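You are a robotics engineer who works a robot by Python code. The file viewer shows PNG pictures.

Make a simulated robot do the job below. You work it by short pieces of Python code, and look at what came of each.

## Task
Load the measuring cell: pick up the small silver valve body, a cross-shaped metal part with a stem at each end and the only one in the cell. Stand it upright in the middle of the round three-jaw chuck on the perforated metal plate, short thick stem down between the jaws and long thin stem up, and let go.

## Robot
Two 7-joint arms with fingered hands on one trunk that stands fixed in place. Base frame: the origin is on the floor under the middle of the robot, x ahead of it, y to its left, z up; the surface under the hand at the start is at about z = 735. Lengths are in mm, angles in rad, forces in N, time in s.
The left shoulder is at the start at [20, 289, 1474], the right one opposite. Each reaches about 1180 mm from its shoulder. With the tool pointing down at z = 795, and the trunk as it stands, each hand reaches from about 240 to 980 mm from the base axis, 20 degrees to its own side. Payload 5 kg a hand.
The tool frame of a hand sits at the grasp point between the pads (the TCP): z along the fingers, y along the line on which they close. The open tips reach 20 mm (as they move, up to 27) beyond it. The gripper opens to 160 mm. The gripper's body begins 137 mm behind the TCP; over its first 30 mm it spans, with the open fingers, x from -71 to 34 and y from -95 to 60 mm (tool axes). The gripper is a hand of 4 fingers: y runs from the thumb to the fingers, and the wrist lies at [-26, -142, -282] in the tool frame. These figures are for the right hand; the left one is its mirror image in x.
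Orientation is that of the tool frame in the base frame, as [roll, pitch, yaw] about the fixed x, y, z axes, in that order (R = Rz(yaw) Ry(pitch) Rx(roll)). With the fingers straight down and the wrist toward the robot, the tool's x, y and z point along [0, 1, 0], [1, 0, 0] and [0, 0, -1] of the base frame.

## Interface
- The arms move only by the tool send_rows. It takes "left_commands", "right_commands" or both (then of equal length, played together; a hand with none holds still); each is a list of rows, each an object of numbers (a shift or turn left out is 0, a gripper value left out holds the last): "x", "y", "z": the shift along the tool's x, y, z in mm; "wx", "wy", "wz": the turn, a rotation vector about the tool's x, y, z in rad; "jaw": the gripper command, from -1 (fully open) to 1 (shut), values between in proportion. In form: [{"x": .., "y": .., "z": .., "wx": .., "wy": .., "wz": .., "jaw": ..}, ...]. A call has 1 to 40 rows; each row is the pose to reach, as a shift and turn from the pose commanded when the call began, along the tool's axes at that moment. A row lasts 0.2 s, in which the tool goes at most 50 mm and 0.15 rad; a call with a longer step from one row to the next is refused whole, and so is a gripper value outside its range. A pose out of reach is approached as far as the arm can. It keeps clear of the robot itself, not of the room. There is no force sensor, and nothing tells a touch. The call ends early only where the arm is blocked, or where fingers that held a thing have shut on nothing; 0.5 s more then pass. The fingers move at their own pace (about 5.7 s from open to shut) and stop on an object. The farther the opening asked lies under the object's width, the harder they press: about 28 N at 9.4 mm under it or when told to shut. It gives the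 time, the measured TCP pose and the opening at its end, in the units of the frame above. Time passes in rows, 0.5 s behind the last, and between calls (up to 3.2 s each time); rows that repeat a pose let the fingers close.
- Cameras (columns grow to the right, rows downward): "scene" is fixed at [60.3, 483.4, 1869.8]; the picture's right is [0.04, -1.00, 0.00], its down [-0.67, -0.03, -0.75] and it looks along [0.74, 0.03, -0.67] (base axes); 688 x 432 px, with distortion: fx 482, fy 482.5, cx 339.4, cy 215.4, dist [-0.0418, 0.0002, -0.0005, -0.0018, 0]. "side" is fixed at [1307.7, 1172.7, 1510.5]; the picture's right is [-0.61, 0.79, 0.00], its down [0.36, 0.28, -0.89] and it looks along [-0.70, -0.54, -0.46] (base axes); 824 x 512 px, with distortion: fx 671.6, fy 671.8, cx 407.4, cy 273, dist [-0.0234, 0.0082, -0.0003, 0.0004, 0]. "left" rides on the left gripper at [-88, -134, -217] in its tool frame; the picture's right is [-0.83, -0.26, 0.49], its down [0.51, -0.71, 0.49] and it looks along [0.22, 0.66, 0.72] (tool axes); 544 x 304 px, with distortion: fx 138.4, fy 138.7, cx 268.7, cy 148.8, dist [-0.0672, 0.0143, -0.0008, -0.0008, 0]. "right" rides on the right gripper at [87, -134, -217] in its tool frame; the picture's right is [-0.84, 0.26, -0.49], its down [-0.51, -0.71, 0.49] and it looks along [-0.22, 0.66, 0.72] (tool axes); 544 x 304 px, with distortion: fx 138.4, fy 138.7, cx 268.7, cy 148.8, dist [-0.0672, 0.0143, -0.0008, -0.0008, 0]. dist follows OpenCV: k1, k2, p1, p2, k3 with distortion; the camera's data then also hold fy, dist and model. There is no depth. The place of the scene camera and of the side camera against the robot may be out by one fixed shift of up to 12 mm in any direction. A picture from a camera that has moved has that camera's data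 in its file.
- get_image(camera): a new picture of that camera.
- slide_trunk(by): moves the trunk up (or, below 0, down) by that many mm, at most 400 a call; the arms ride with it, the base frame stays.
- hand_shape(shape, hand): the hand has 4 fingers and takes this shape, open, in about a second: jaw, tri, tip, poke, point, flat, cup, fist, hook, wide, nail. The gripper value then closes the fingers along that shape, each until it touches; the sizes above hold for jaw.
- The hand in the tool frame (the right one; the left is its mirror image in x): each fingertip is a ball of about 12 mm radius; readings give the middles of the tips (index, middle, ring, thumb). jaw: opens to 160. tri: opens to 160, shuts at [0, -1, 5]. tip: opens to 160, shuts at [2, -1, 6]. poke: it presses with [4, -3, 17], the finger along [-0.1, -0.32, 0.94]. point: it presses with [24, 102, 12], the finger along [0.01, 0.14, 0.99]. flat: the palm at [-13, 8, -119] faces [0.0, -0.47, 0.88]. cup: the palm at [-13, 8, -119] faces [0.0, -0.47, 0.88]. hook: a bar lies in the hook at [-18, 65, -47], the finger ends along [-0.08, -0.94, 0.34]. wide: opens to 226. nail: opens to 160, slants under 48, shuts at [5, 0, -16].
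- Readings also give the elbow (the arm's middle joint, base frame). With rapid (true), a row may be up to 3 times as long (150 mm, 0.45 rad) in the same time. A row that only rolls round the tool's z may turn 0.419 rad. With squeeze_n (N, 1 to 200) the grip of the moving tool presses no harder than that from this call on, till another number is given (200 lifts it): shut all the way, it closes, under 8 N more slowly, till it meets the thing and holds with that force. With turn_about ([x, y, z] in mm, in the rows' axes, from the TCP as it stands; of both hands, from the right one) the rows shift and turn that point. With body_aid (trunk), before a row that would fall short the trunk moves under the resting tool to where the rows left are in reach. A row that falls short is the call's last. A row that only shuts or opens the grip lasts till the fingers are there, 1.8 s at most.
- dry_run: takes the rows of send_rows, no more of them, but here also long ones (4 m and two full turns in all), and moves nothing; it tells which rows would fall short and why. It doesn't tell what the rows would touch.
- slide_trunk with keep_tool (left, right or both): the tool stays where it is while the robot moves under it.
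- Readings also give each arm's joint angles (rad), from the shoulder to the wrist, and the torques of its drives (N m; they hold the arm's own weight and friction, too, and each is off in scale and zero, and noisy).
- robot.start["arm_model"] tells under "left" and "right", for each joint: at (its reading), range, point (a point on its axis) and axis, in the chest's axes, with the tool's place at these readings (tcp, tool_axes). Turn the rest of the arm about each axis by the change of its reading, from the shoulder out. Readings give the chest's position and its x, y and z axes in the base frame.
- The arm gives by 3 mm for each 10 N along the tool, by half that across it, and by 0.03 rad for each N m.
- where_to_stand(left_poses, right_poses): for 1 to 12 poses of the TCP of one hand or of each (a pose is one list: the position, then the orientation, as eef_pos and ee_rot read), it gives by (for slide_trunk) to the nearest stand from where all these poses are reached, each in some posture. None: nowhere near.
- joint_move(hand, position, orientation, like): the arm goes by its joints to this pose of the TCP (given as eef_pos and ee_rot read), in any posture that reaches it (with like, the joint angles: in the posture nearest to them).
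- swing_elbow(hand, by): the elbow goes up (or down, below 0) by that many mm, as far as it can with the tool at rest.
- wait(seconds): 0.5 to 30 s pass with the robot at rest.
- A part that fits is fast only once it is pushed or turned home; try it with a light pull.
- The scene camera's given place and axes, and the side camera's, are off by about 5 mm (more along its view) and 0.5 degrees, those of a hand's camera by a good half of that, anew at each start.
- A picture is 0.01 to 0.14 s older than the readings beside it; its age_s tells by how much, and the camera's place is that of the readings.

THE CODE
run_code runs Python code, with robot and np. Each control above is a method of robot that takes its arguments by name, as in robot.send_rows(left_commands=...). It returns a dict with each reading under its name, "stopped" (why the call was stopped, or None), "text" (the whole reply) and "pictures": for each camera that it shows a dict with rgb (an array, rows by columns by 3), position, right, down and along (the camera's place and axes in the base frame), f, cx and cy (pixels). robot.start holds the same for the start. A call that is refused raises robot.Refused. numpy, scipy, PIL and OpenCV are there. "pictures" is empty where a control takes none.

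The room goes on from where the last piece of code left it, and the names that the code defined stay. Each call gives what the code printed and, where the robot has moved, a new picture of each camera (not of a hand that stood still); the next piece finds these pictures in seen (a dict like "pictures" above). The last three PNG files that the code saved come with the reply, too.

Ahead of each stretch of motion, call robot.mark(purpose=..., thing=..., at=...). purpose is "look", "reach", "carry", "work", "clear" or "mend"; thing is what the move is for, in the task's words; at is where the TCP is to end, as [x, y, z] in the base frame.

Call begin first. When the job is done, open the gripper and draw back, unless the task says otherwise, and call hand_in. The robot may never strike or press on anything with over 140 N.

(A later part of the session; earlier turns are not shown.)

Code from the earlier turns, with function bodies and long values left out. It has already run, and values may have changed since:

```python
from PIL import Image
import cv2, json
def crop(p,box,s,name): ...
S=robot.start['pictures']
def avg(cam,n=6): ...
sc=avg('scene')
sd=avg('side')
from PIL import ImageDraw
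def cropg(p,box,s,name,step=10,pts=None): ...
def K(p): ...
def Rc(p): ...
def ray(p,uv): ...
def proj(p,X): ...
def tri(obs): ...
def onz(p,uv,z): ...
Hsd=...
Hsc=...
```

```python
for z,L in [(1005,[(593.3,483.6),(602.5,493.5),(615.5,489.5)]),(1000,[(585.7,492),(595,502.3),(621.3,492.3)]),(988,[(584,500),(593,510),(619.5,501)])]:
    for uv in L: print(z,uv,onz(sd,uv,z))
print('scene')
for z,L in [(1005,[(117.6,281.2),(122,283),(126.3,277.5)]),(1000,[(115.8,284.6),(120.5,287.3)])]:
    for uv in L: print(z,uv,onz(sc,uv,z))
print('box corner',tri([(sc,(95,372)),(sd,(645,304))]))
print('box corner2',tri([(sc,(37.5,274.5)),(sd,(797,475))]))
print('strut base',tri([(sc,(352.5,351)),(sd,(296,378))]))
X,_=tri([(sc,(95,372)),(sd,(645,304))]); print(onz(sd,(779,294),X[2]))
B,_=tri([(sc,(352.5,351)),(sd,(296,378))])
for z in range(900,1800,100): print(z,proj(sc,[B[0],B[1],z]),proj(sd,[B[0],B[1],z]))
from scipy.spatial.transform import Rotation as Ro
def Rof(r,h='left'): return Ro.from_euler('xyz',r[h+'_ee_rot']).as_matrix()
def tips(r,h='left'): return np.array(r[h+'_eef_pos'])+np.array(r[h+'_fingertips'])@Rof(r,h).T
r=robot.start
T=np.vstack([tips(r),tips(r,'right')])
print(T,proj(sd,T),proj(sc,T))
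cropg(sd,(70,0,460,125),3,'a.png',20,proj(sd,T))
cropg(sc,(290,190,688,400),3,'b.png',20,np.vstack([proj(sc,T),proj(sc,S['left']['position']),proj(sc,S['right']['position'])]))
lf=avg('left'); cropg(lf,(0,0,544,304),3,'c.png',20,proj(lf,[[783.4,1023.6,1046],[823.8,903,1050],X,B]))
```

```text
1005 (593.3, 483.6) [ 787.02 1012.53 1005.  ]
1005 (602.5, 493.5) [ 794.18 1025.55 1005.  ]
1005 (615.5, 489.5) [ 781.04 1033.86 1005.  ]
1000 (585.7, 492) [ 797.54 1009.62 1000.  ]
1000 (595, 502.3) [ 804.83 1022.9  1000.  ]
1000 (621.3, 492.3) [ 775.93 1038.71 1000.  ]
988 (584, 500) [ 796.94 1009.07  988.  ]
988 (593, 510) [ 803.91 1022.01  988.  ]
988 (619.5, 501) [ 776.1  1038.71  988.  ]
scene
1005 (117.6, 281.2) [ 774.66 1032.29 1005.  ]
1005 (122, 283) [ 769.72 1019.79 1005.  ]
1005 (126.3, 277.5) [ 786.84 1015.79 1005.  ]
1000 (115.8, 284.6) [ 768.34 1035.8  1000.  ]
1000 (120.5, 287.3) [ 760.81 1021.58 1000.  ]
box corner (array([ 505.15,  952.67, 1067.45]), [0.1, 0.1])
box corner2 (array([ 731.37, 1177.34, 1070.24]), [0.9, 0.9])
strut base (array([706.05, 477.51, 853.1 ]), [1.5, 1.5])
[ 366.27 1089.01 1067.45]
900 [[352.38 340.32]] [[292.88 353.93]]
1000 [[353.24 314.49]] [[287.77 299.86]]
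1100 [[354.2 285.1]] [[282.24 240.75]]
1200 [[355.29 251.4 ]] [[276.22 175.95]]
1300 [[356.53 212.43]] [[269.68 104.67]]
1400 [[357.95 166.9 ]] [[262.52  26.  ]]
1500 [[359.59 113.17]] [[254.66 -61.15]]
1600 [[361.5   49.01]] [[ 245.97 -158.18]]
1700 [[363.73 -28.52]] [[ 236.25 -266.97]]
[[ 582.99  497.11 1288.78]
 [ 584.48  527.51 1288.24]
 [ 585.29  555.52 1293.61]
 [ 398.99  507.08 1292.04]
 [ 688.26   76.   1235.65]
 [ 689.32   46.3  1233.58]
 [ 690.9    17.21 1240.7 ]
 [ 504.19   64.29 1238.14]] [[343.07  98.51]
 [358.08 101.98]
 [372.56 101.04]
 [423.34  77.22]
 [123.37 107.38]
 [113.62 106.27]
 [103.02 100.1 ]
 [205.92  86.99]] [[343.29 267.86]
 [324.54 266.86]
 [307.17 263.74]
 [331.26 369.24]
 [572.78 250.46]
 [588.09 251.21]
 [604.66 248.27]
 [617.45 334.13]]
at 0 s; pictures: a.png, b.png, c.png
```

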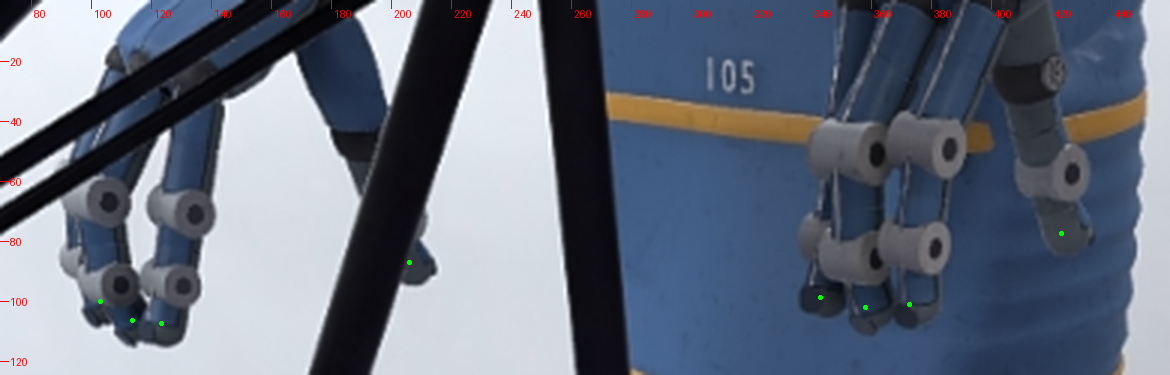

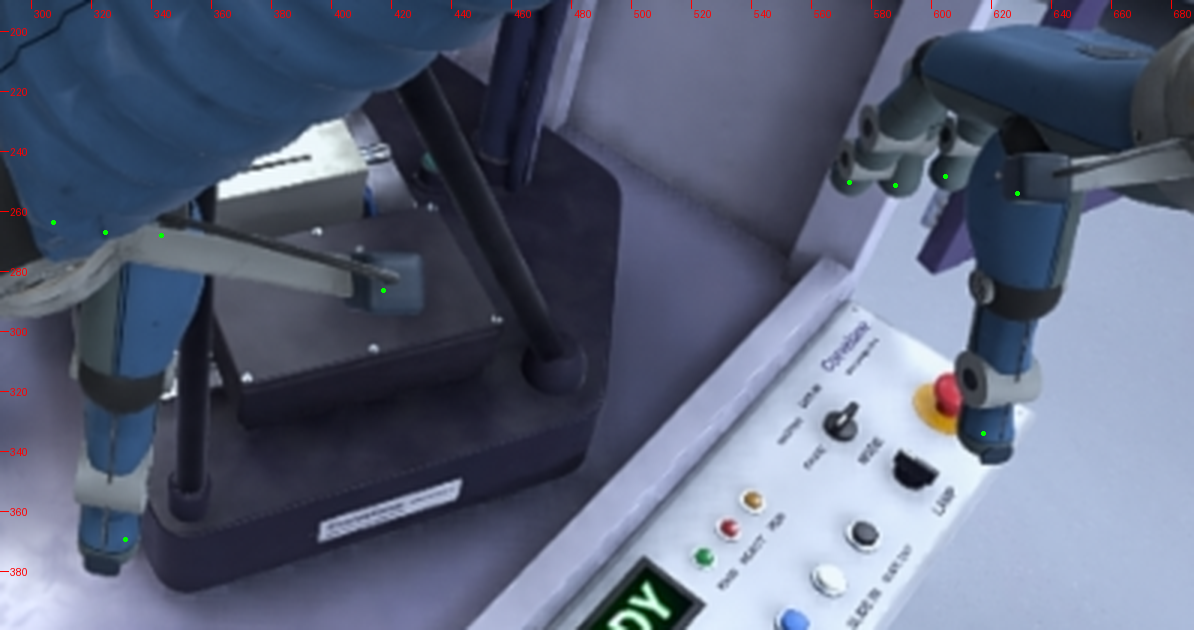

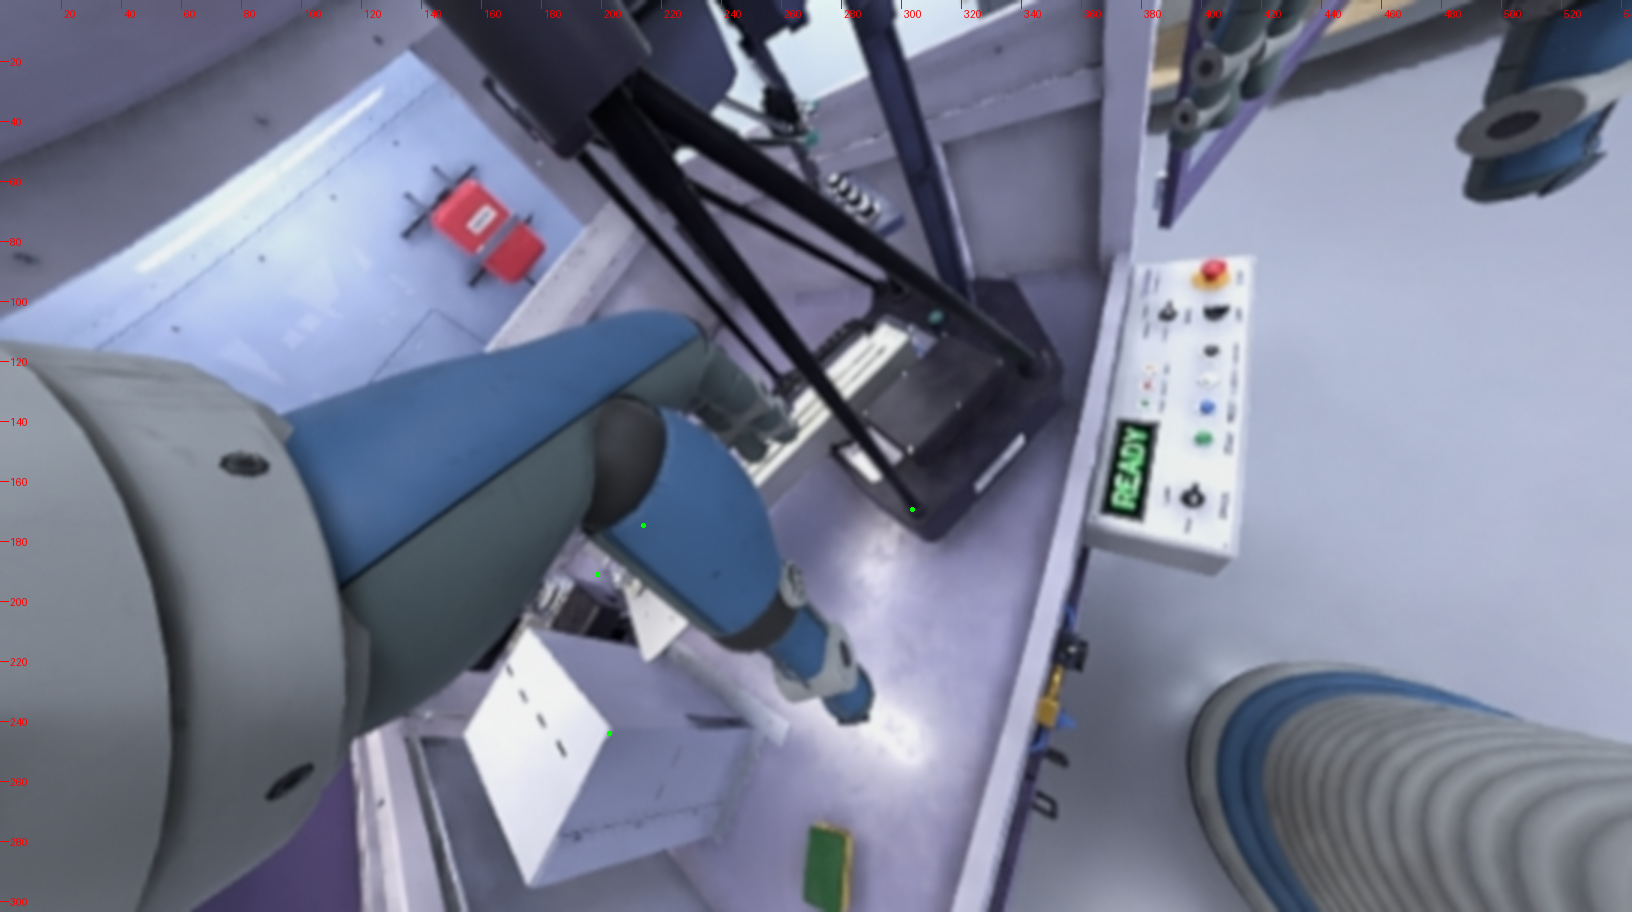

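```python
def Rtool(psi,phi):
    p,f=np.radians([psi,phi]); z=np.array([np.cos(f)*np.cos(p),np.cos(f)*np.sin(p),-np.sin(f)]); y=np.array([-np.sin(p),np.cos(p),0]); return np.column_stack([np.cross(y,z),y,z])
def pose6(P,R): return [float(a) for a in P]+[float(a) for a in Ro.from_matrix(R).as_euler('xyz')]
G=np.array([783.4,1023.6,1023]); C=np.array([823.8,903,1095])
for psi,phi in [(61,89.9),(-30,89.9),(20,35),(20,45),(30,35),(30,40),(30,45),(30,50),(40,35),(40,45)]:
    R=Rtool(psi,phi)
    w=G+R@[26,-142,-282]
    o=robot.where_to_stand(left_poses=[pose6(G,R),pose6(G+[0,0,110],R),pose6(C,R),pose6(G-70*R[:,2],R)])
    print(psi,phi,w,np.linalg.norm(w-[20,289,1474]).round(),np.linalg.norm(w-[20,289,1324]).round(),o['text'])
print(tri([(sc,(362,112)),(lf,(203,33))]))
rt=avg('right'); cropg(rt,(0,0,544,304),3,'c.png',20,proj(rt,[[783.4,1023.6,1046],[823.8,903,1050],X,B,[854.57,806.46,1090.44],[728.69,795.85,945.46],[776.36,811.35,945.03]]))
```

```text
61 89.9 [ 894.75  931.59 1304.95] 1098.0 1086.0 by: None
-30 89.9 [ 689.46  913.87 1304.95] 931.0 916.0 by: None
20 35 [ 600.88  806.06 1163.45] 837.0 794.0 by: -200.0
20 45 [ 627.31  815.68 1204.02] 848.0 813.0 by: -200.0
30 35 [ 641.43  777.67 1163.45] 849.0 807.0 by: -200.0
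30 40 [ 652.84  784.26 1184.35] 854.0 816.0 by: -200.0
30 45 [ 665.79  791.73 1204.02] 862.0 827.0 by: None
30 50 [ 680.17  800.03 1222.31] 872.0 841.0 by: None
40 35 [ 686.29  756.75 1163.45] 871.0 830.0 by: None
40 45 [ 707.84  774.83 1204.02] 884.0 851.0 by: None
(array([ 710.43,  471.09, 1500.6 ]), [2.9, 2.9])
at 0 s; pictures: scene, side, c.png
```

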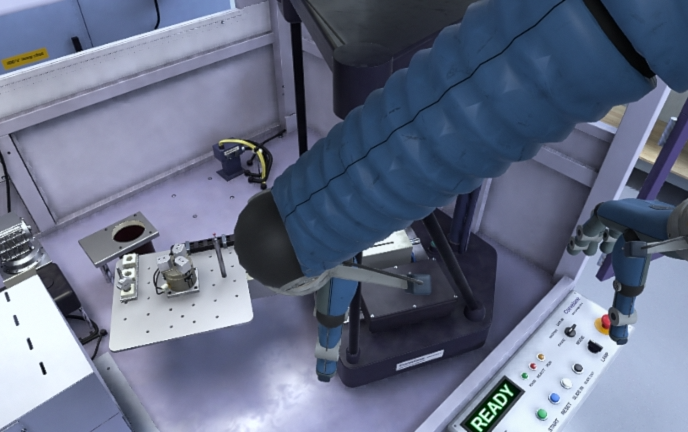

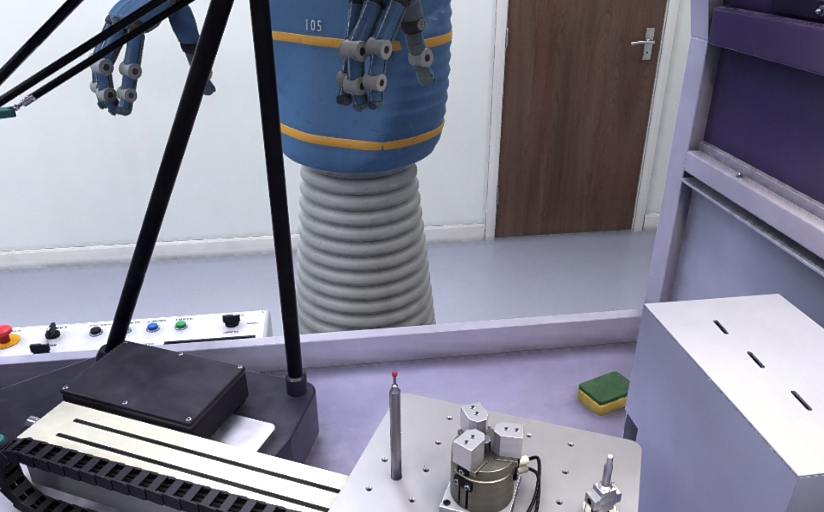

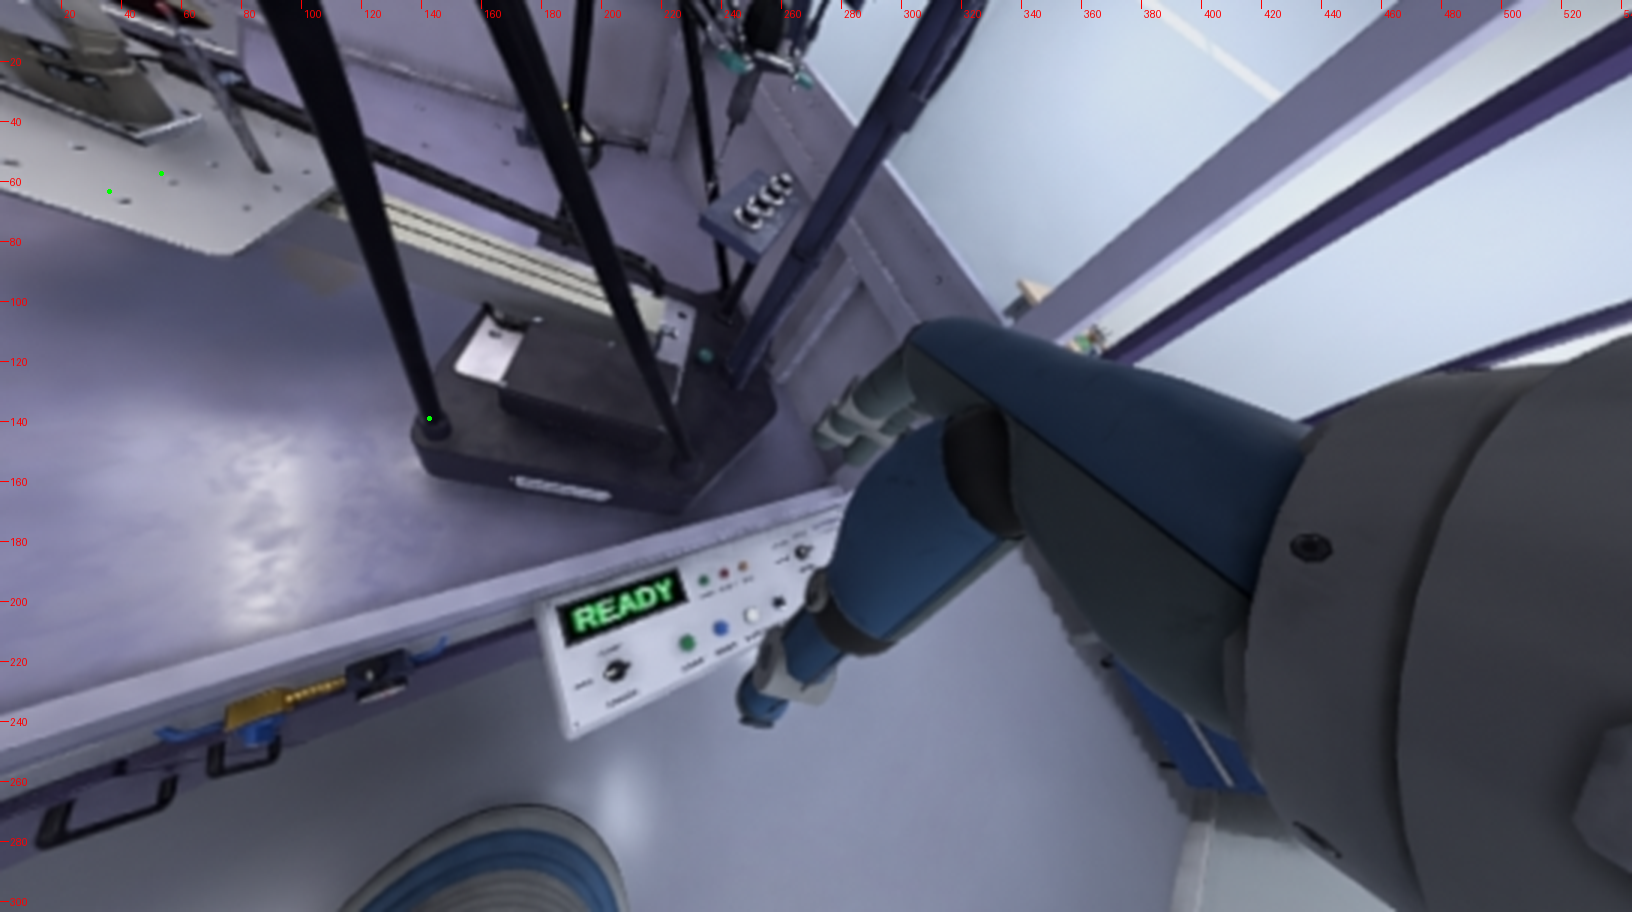

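```python
def mosaic(items,name):
    ims=[]
    for it in items:
        cropg(*it[:3],'/tmp/_t.bmp',*it[3:]); ims.append(Image.open('/tmp/_t.bmp').copy())
    W=sum(i.width for i in ims);H=max(i.height for i in ims);M=Image.new('RGB',(W,H));x=0
    for i in ims: M.paste(i,(x,0));x+=i.width
    M.save(name)
mosaic([(sc,(500,300,630,432),6,10),(lf,(360,80,425,190),8,10)],'a.png')
mosaic([(rt,(180,165,285,245),7,10),(rt,(0,0,115,90),7,10)],'b.png')
mosaic([(sd,(0,300,320,440),5,10)],'c.png')
```

```text
at 0 s; pictures: a.png, b.png, c.png
```

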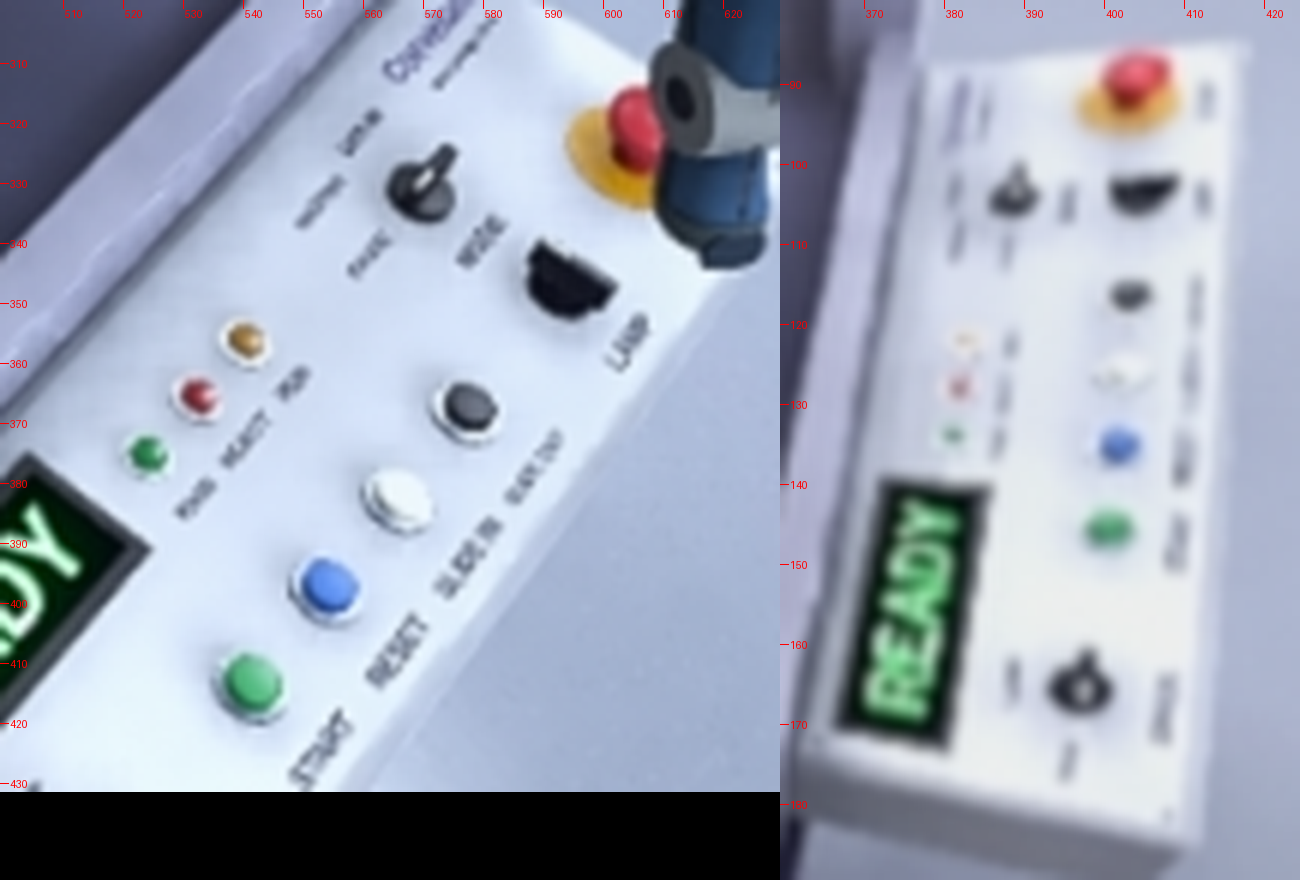

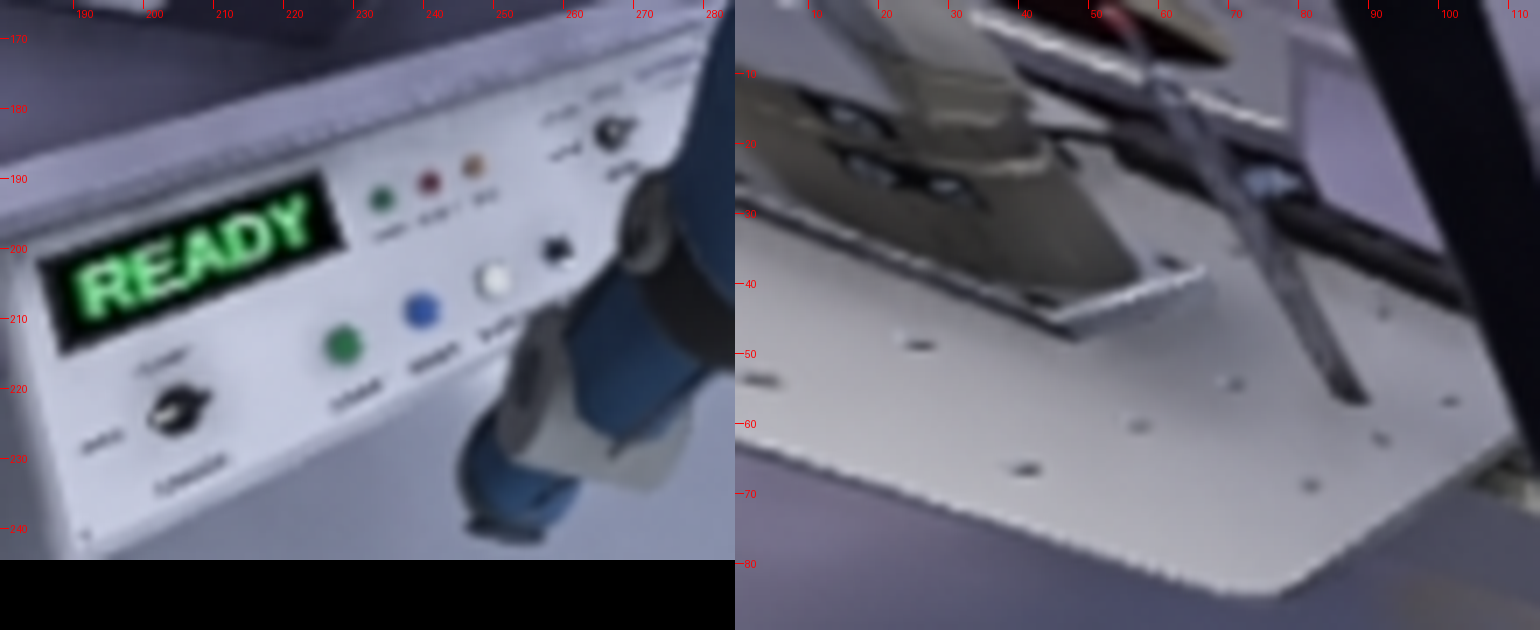

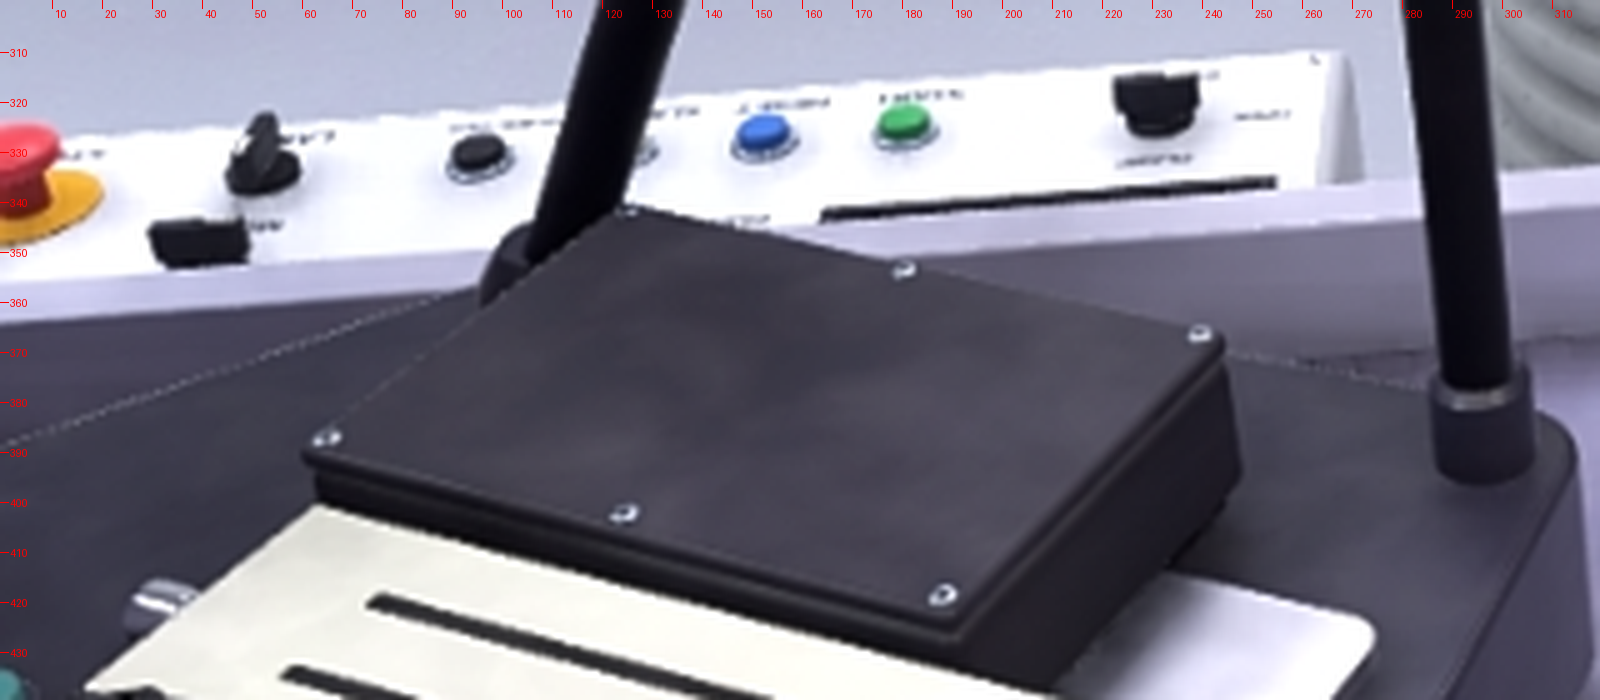

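```python
from scipy.optimize import least_squares
V={'sc':('scene',sc),'sd':('side',sd),'lf':('left',lf),'rt':('right',rt)}
O={}  # name -> {view:(u,v)}
O['green']={'sc':(541.9,413.4),'lf':(400.6,145.6),'rt':(228.4,213.7),'sd':(180.4,323.3)}
O['blue']={'sc':(554.4,397.1),'lf':(401.8,135.1),'rt':(239.7,208.9),'sd':(152.2,325.4)}
O['black']={'sc':(577.9,367.2),'lf':(403.4,116.4),'rt':(259.2,200.2),'sd':(95.2,329.7)}
O['lg']={'sc':(524.2,375.1),'lf':(381.2,133.8),'rt':(234,192.9)}
O['lr']={'sc':(532.4,365.3),'lf':(382,127.8),'rt':(240.8,190.5)}
O['ly']={'sc':(540.5,356.1),'lf':(382.6,122),'rt':(247.1,188.3)}
O['s1']={'sc':(371.8,315.4),'sd':(239.5,366.2)}
O['s2']={'sc':(414,305.6),'sd':(180.3,353.3)}
O['s3']={'sc':(395.1,266.6),'sd':(124.3,402.2)}
for i in [0,1,2,3,6,7,8,9,10]: O['h%d'%i]={'sc':Hsc[i],'sd':Hsd[i]}
O['h0']['rt']=(41.1,66.5);O['h1']['rt']=(57.4,60.3);O['h2']['rt']=(70.8,54.4);O['h10']['rt']=(3.2,53.8)
O['h4']={'sc':(234,280.3),'sd':(384,458.7),'rt':(91.8,62.3)}
O['h5']={'sc':(231.9,265.7),'sd':(368.4,488),'rt':(101.7,56.8)}
O['h11']={'sc':(236.3,295.3),'rt':(81.8,68.8)}
O['h12']={'sc':(192.9,304.4),'rt':(25.9,48.7)}
O['tip']={'sc':(116.8,266.8),'sd':(609.9,455.6)}
O['probe']={'sc':(213.8,233.8),'sd':(394.1,373.5),'rt':(53.5,2.5)}
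for i,(a,b) in enumerate([((158.6,258.6),(516.5,429.3)),((163.5,257.4),(505.8,428.2)),((182.3,260.7),(472.2,406.6)),((179.2,258.8),(476.2,412.7)),((177.9,244.8),(466.2,441.5)),((176.5,247.9),(472.3,436))]): O['j%d'%i]={'sc':a,'sd':b}
O['box']={'sc':(95,372),'sd':(645,304),'lf':(203.3,242)}
KN=[(T[3],'sd',(423.8,77.3),1.5),(T[3],'sc',(325.3,367.5),2),(T[7],'sc',(617.5,332),2),(T[4],'sc',(573.6,247.5),2),(T[5],'sc',(589,248.3),2),(T[4],'sd',(123.4,107.4),2),(T[2],'sd',(374.5,100.5),2),(T[0],'sd',(344,97.7),2)]
cams=['scene','side','left','right']
def corr(p,d):
    q=dict(p);R=Rc(p);R2=Ro.from_rotvec(d[3:]).as_matrix()@R
    q['position']=np.array(p['position'])+R.T@d[:3];q['right'],q['down'],q['along']=R2;return q
def BA(verbose=True):
    global D,PT,VC
    names=[n for n in O if len(O[n])>1]
    X0=[tri([(V[v][1],uv) for v,uv in O[n].items()])[0] for n in names]
    hv=[v for v in V if V[v][0] in('left','right')]
    sig=np.array([[7,7,8,.006,.006,.006]]*2+[[2.5,2.5,3,.004,.004,.004]]*2)
    def views(x):
        d=x[:24].reshape(4,6)*sig; e=x[24:24+6*len(hv)].reshape(-1,6)*[.5,.5,.5,.002,.002,.002]
        return d,{v:corr(p,d[cams.index(c)]+(e[hv.index(v)] if v in hv else 0)) for v,(c,p) in V.items()}
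    n0=24+6*len(hv)
    def f(x):
        d,vc=views(x);P=x[n0:].reshape(-1,3);r=[x[:n0]]
        for v in V:
            idx=[i for i,n in enumerate(names) if v in O[n]]
            if idx: r.append(((proj(vc[v],P[idx])-[O[names[i]][v] for i in idx])/.4).ravel())
        for Xk,v,uv,s in KN: r.append((proj(vc[v],Xk)[0]-uv)/s)
        hz=np.array([P[i,2] for i,n in enumerate(names) if n[0]=='h']); r.append((hz-hz.mean())/.4)
        return np.concatenate(r)
    s=least_squares(f,np.r_[np.zeros(n0),np.ravel(X0)],loss='soft_l1',f_scale=2)
    d,VC=views(s.x);D=dict(zip(cams,d));PT=dict(zip(names,s.x[n0:].reshape(-1,3)))
    if verbose:
        for c in cams: print(c,D[c][:3],np.degrees(D[c][3:]))
        for n in names:
            for v in O[n]:
                e=proj(VC[v],PT[n])[0]-O[n][v]
                if np.hypot(*e)>.7: print('res',n,v,e)
        print([(v,(proj(VC[v],Xk)[0]-uv).round(1)) for Xk,v,uv,s_ in KN])
        cov=np.linalg.inv(s.jac.T@s.jac);i=n0+3*names.index('tip')
        print('tip',PT['tip'],np.sqrt(np.diag(cov)[i:i+3]),'chuck',np.mean([PT['j%d'%i] for i in range(6)],0),'plate',PT['h0'])
BA()
```

```text
scene [3.91 4.53 8.27] [-0.04  0.   -0.03]
side [-1.79 -1.21  4.4 ] [ 0.1   0.08 -0.35]
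left [1.81 2.13 0.48] [ 0.19 -0.12  0.02]
right [ 3.87 -0.19 -3.28] [ 0.13  0.11 -0.03]
res box sc [-1.06 -0.05]
[('sd', array([ 0.4, -1.5])), ('sc', array([3. , 0.7])), ('sc', array([0.7, 0.7])), ('sc', array([-0.7,  1. ])), ('sc', array([-0.6,  1. ])), ('sd', array([-0.2,  0.7])), ('sd', array([-1. , -0.4])), ('sd', array([-0.2,  0. ]))]
tip [ 783.   1017.77 1042.63] [2.81 3.17 2.34] chuck [ 822.74  897.04 1046.62] plate [728.34 790.38 942.86]
at 0 s; pictures: none, as the robot has not moved
```

```python
RG=Rtool(25,42); G=np.array([783,1017.8,1020.])
robot.mark(purpose='reach',thing='small silver valve body',at=G.tolist())
r=robot.slide_trunk(by=-200); print(r['stopped'])
r=robot.hand_shape(shape='tip',hand='left'); print(r['text'])
def mkrows(P0,R0,poses,jaw=None):
    rows=[]
    for i,(P,R) in enumerate(poses):
        t=R0.T@(np.array(P)-P0); w=Ro.from_matrix(R0.T@R).as_rotvec()
        d=dict(zip(['x','y','z','wx','wy','wz'],map(float,np.r_[t,w])))
        if jaw is not None: d['jaw']=float(jaw[i] if hasattr(jaw,'__len__') else jaw)
        rows.append(d)
    return rows
def ease(n): t=np.arange(1,n+1)/n; return t*t*(3-2*t)
def bez(ctrl,s):
    c=[np.array(a,float) for a in ctrl]
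    while len(c)>1: c=[a*(1-s)+b*s for a,b in zip(c,c[1:])]
    return c[0]
def slerp(Ra,Rb,s): return Ra@Ro.from_rotvec(Ro.from_matrix(Ra.T@Rb).as_rotvec()*s).as_matrix()
P0=np.array(r['left_eef_pos']);R0=Rof(r)
hd=np.array([np.cos(np.radians(25)),np.sin(np.radians(25)),0])
PRE=G-45*hd+[0,0,60]
path=[(bez([P0,[540,720,1115],[660,940,1130],PRE],s),slerp(R0,RG,s)) for s in ease(26)]
rows=mkrows(P0,R0,path,0.45)
print(robot.dry_run(left_commands=rows)['text'])
```

```text
None
time_s: 4.0
left_eef_pos: [490.6, 508.9, 1096.3]
left_ee_rot: [-3.139, 0.001, 1.573]
left_opening: 159.9
left_shape: tip
left_fingertips: [[-0.8, 91.0, 4.0], [16.3, -5.0, -72.6], [46.0, -12.4, -79.9], [-0.5, -93.2, 2.4]]
left_joint angles: [2.735, -0.112, -0.813, 2.299, -1.557, 0.733, 1.154]
left_joint torques: [23.66, -10.89, -6.6, -16.37, 2.41, 1.47, 0.17]
left_elbow: [217.2, 263.0, 1676.0]
right_eef_pos: [596.8, 64.0, 1041.3]
right_ee_rot: [-3.139, 0.001, 1.573]
right_opening: 159.5
right_shape: jaw
right_fingertips: [[11.2, 91.1, 4.9], [-18.5, 92.1, 7.0], [-47.6, 93.6, -0.1], [-0.1, -93.0, 2.9]]
right_joint angles: [2.309, 0.08, 0.958, 1.955, 1.412, 0.977, -1.246]
right_joint torques: [40.39, 10.0, 16.38, -13.51, -3.72, 0.64, 0.26]
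right_elbow: [364.1, -294.8, 1558.4]
trunk travel left (down, up): [-275.0, 415.0]
chest position: [7.8, 1.6, 1272.5]
chest axes: [[1.0, 0.0, -0.0061], [0.0, 1.0, -0.0022], [0.0061, 0.0022, 1.0]]
every row is in reach
left fingertips at the last pose, as now bent (base frame): [[707.0, 1080.0, 1079.0], [687.0, 964.0, 1118.0], [666.0, 947.0, 1102.0], [784.0, 913.0, 1080.0]]
at 4 s; pictures: scene, right, left, side
```

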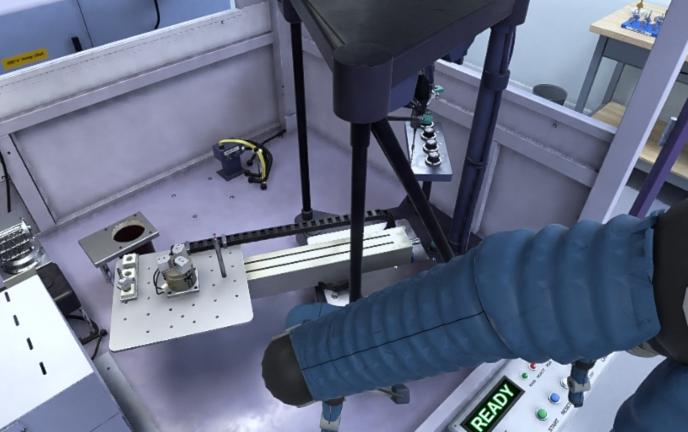

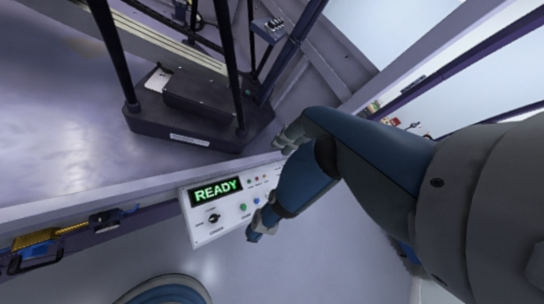

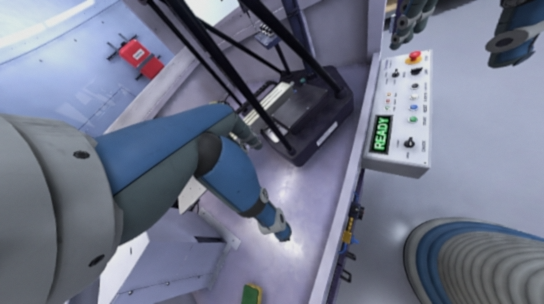

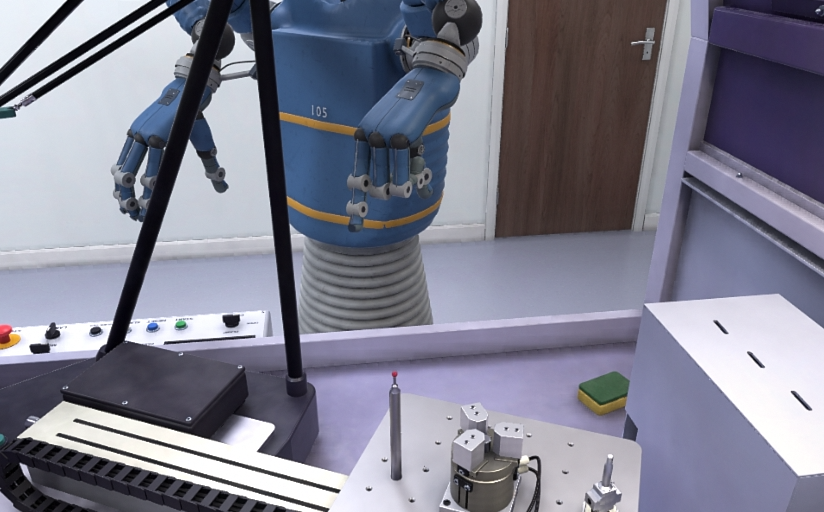

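```python
r1=r; sd1=avg('side',4); lf1=avg('left',4); sc1=avg('scene',4)
HP=np.array([[0,103,4],[0,0,17],[0,-107,4],[80,67,-40],[80,60,-130],[60,0,-30],[80,-20,-200],[0,100,-70],[60,-142,-282]],float)
def boxd(X):
    n=(X[:,:2]-[505,947])@[.704,-.71]; a=-(X[:,:2]-[505,947])@[.71,.704]; h=X[:,2]-1066
    return np.linalg.norm(np.maximum(np.c_[n,a,h],0),axis=1)
cl=[boxd(P+HP@R.T).min().round() for P,R in path]; print(cl)
if min(cl)>30:
    r=robot.send_rows(left_commands=rows); print(r['text']); Pc,Rcur=PRE.copy(),RG.copy()
```

```text
[np.float64(365.0), np.float64(356.0), np.float64(341.0), np.float64(322.0), np.float64(298.0), np.float64(272.0), np.float64(243.0), np.float64(213.0), np.float64(184.0), np.float64(155.0), np.float64(130.0), np.float64(109.0), np.float64(93.0), np.float64(79.0), np.float64(67.0), np.float64(56.0), np.float64(46.0), np.float64(37.0), np.float64(30.0), np.float64(26.0), np.float64(26.0), np.float64(29.0), np.float64(33.0), np.float64(36.0), np.float64(37.0), np.float64(36.0)]
at 4 s; pictures: none, as the robot has not moved
```

```python
PRE=G-35*hd+[0,0,60]
path=[(bez([P0,[555,690,1120],[700,905,1145],PRE],s),slerp(R0,RG,s)) for s in ease(26)]
rows=mkrows(P0,R0,path,0.45)
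def chd(X): return np.linalg.norm(np.maximum(np.c_[np.linalg.norm(X[:,:2]-[823,897],axis=1)-43,X[:,2]-1047],0),axis=1)
cl=np.array([boxd(P+HP@R.T).min().round() for P,R in path]); c2=np.array([chd(P+HP@R.T).min().round() for P,R in path]);print(cl,c2)
dr=robot.dry_run(left_commands=rows)['text'];print(dr)
if cl.min()>30 and dr.startswith('every'):
    r=robot.send_rows(left_commands=rows); print(r['text']); Pc,Rcur=PRE.copy(),RG.copy()
```

```text
[366. 357. 345. 327. 307. 284. 258. 232. 206. 180. 157. 138. 123. 108.
  95.  82.  71.  61.  52.  46.  42.  41.  41.  42.  40.  39.] [372. 366. 356. 344. 329. 313. 286. 256. 225. 197. 171. 151. 138. 131.
 131. 112.  96.  85.  79.  60.  45.  37.  34.  32.  31.  30.]
every row is in reach
left fingertips at the last pose, as now bent (base frame): [[716.0, 1084.0, 1079.0], [696.0, 968.0, 1118.0], [676.0, 952.0, 1102.0], [793.0, 917.0, 1080.0]]
time_s: 9.9
left_eef_pos: [753.8, 1002.6, 1079.4]
left_ee_rot: [-3.141, 0.84, -2.705]
left_opening: 45.3
left_shape: tip
left_fingertips: [[-1.3, 33.4, 6.4], [15.5, -5.2, -72.8], [45.5, -11.2, -86.1], [-0.1, -35.1, 3.5]]
left_joint angles: [1.995, 0.288, -0.894, 1.182, -0.045, -0.113, 1.981]
left_joint torques: [41.2, -15.97, -16.08, -16.91, -0.34, 2.66, -0.31]
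left_elbow: [414.0, 443.1, 1425.9]
right_eef_pos: [596.8, 64.1, 1041.2]
right_ee_rot: [-3.139, 0.001, 1.573]
right_opening: 159.5
right_shape: jaw
right_fingertips: [[11.2, 91.1, 4.9], [-18.5, 92.1, 7.0], [-47.6, 93.6, -0.1], [-0.1, -93.0, 2.9]]
right_joint angles: [2.313, 0.086, 0.956, 1.965, 1.407, 0.976, -1.241]
right_joint torques: [40.58, 10.83, 14.97, -13.75, -3.5, 0.62, 0.37]
right_elbow: [363.3, -300.7, 1562.4]
left joints allow a turn about the tool's z of: [2.443, -0.873]
trunk travel left (down, up): [-275.0, 415.0]
chest position: [8.6, 5.6, 1272.5]
chest axes: [[1.0, -0.0001, -0.0077], [0.0, 1.0, -0.0043], [0.0077, 0.0043, 1.0]]
at 10 s; pictures: scene, left, side
```

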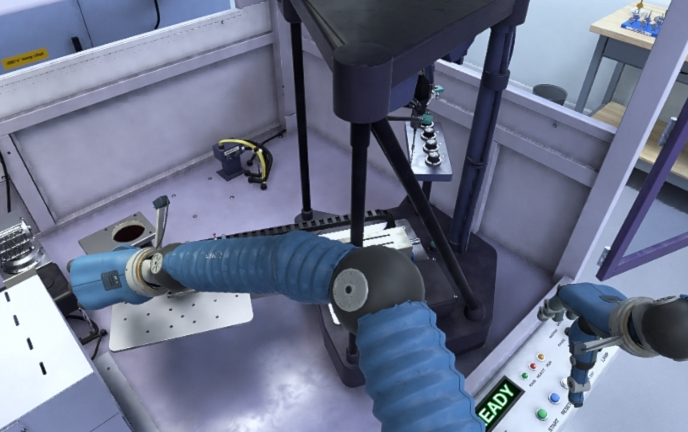

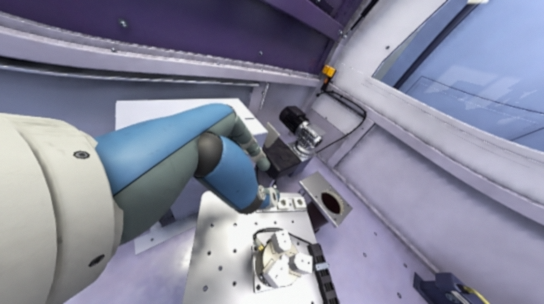

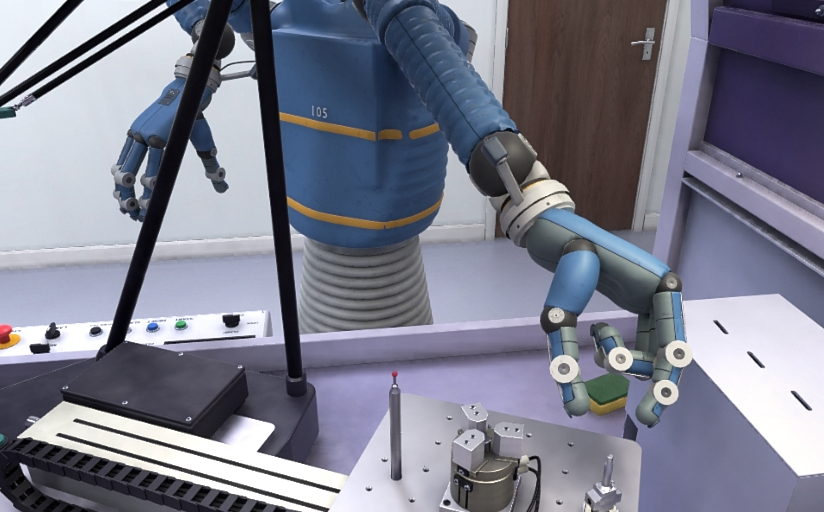

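```python
r2=r; sd2=avg('side',6); lf2=avg('left',8); sc2=avg('scene',3)
print(lf2['position'],robot.get_image(camera='left')['text'])
L2=corr(lf2,D['left']); S2=corr(sd2,D['side'])
nm=[n for n in PT if n[0] in 'hj' or n in('tip','probe','box')]
for n in nm: print(n,proj(L2,PT[n])[0])
T2=tips(r2); print(T2,proj(L2,T2),proj(S2,T2))
cropg(lf2,(180,180,340,304),9,'a.png',10)
cropg(lf2,(230,135,310,220),12,'b.png',5,np.vstack([proj(L2,T2[[0,3]]),proj(L2,PT['tip'])]))
cropg(sd2,(535,330,705,512),6,'c.png',10,proj(S2,T2))
```

```text
[ 717.6  837.1 1290.3] taken
h0 [199.55 333.61]
h1 [234.09 323.72]
h2 [263.6  315.61]
h3 [289.38 308.28]
h6 [209.26 250.95]
h7 [212.45 223.7 ]
h8 [235.08 222.92]
h9 [255.88 222.01]
h10 [206.13 284.77]
h4 [267.51 373.33]
h5 [297.74 358.37]
h11 [231.74 393.21]
h12 [234.61 281.1 ]
tip [275.   184.82]
probe [336.81 385.61]
j0 [283.27 231.42]
j1 [285.26 238.45]
j2 [277.29 272.  ]
j3 [281.62 265.51]
j4 [308.41 259.39]
j5 [302.47 257.56]
box [115.88 159.42]
[[ 744.8  1035.25 1076.08]
 [ 697.48  970.63 1116.45]
 [ 672.89  952.54 1102.99]
 [ 771.05  971.91 1077.15]] [[264.19 163.97]
 [234.85 167.65]
 [213.93 176.75]
 [271.94 193.77]] [[646.37 415.86]
 [608.75 339.56]
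 [600.44 334.76]
 [576.1  404.26]]
at 10 s; pictures: a.png, b.png, c.png
```

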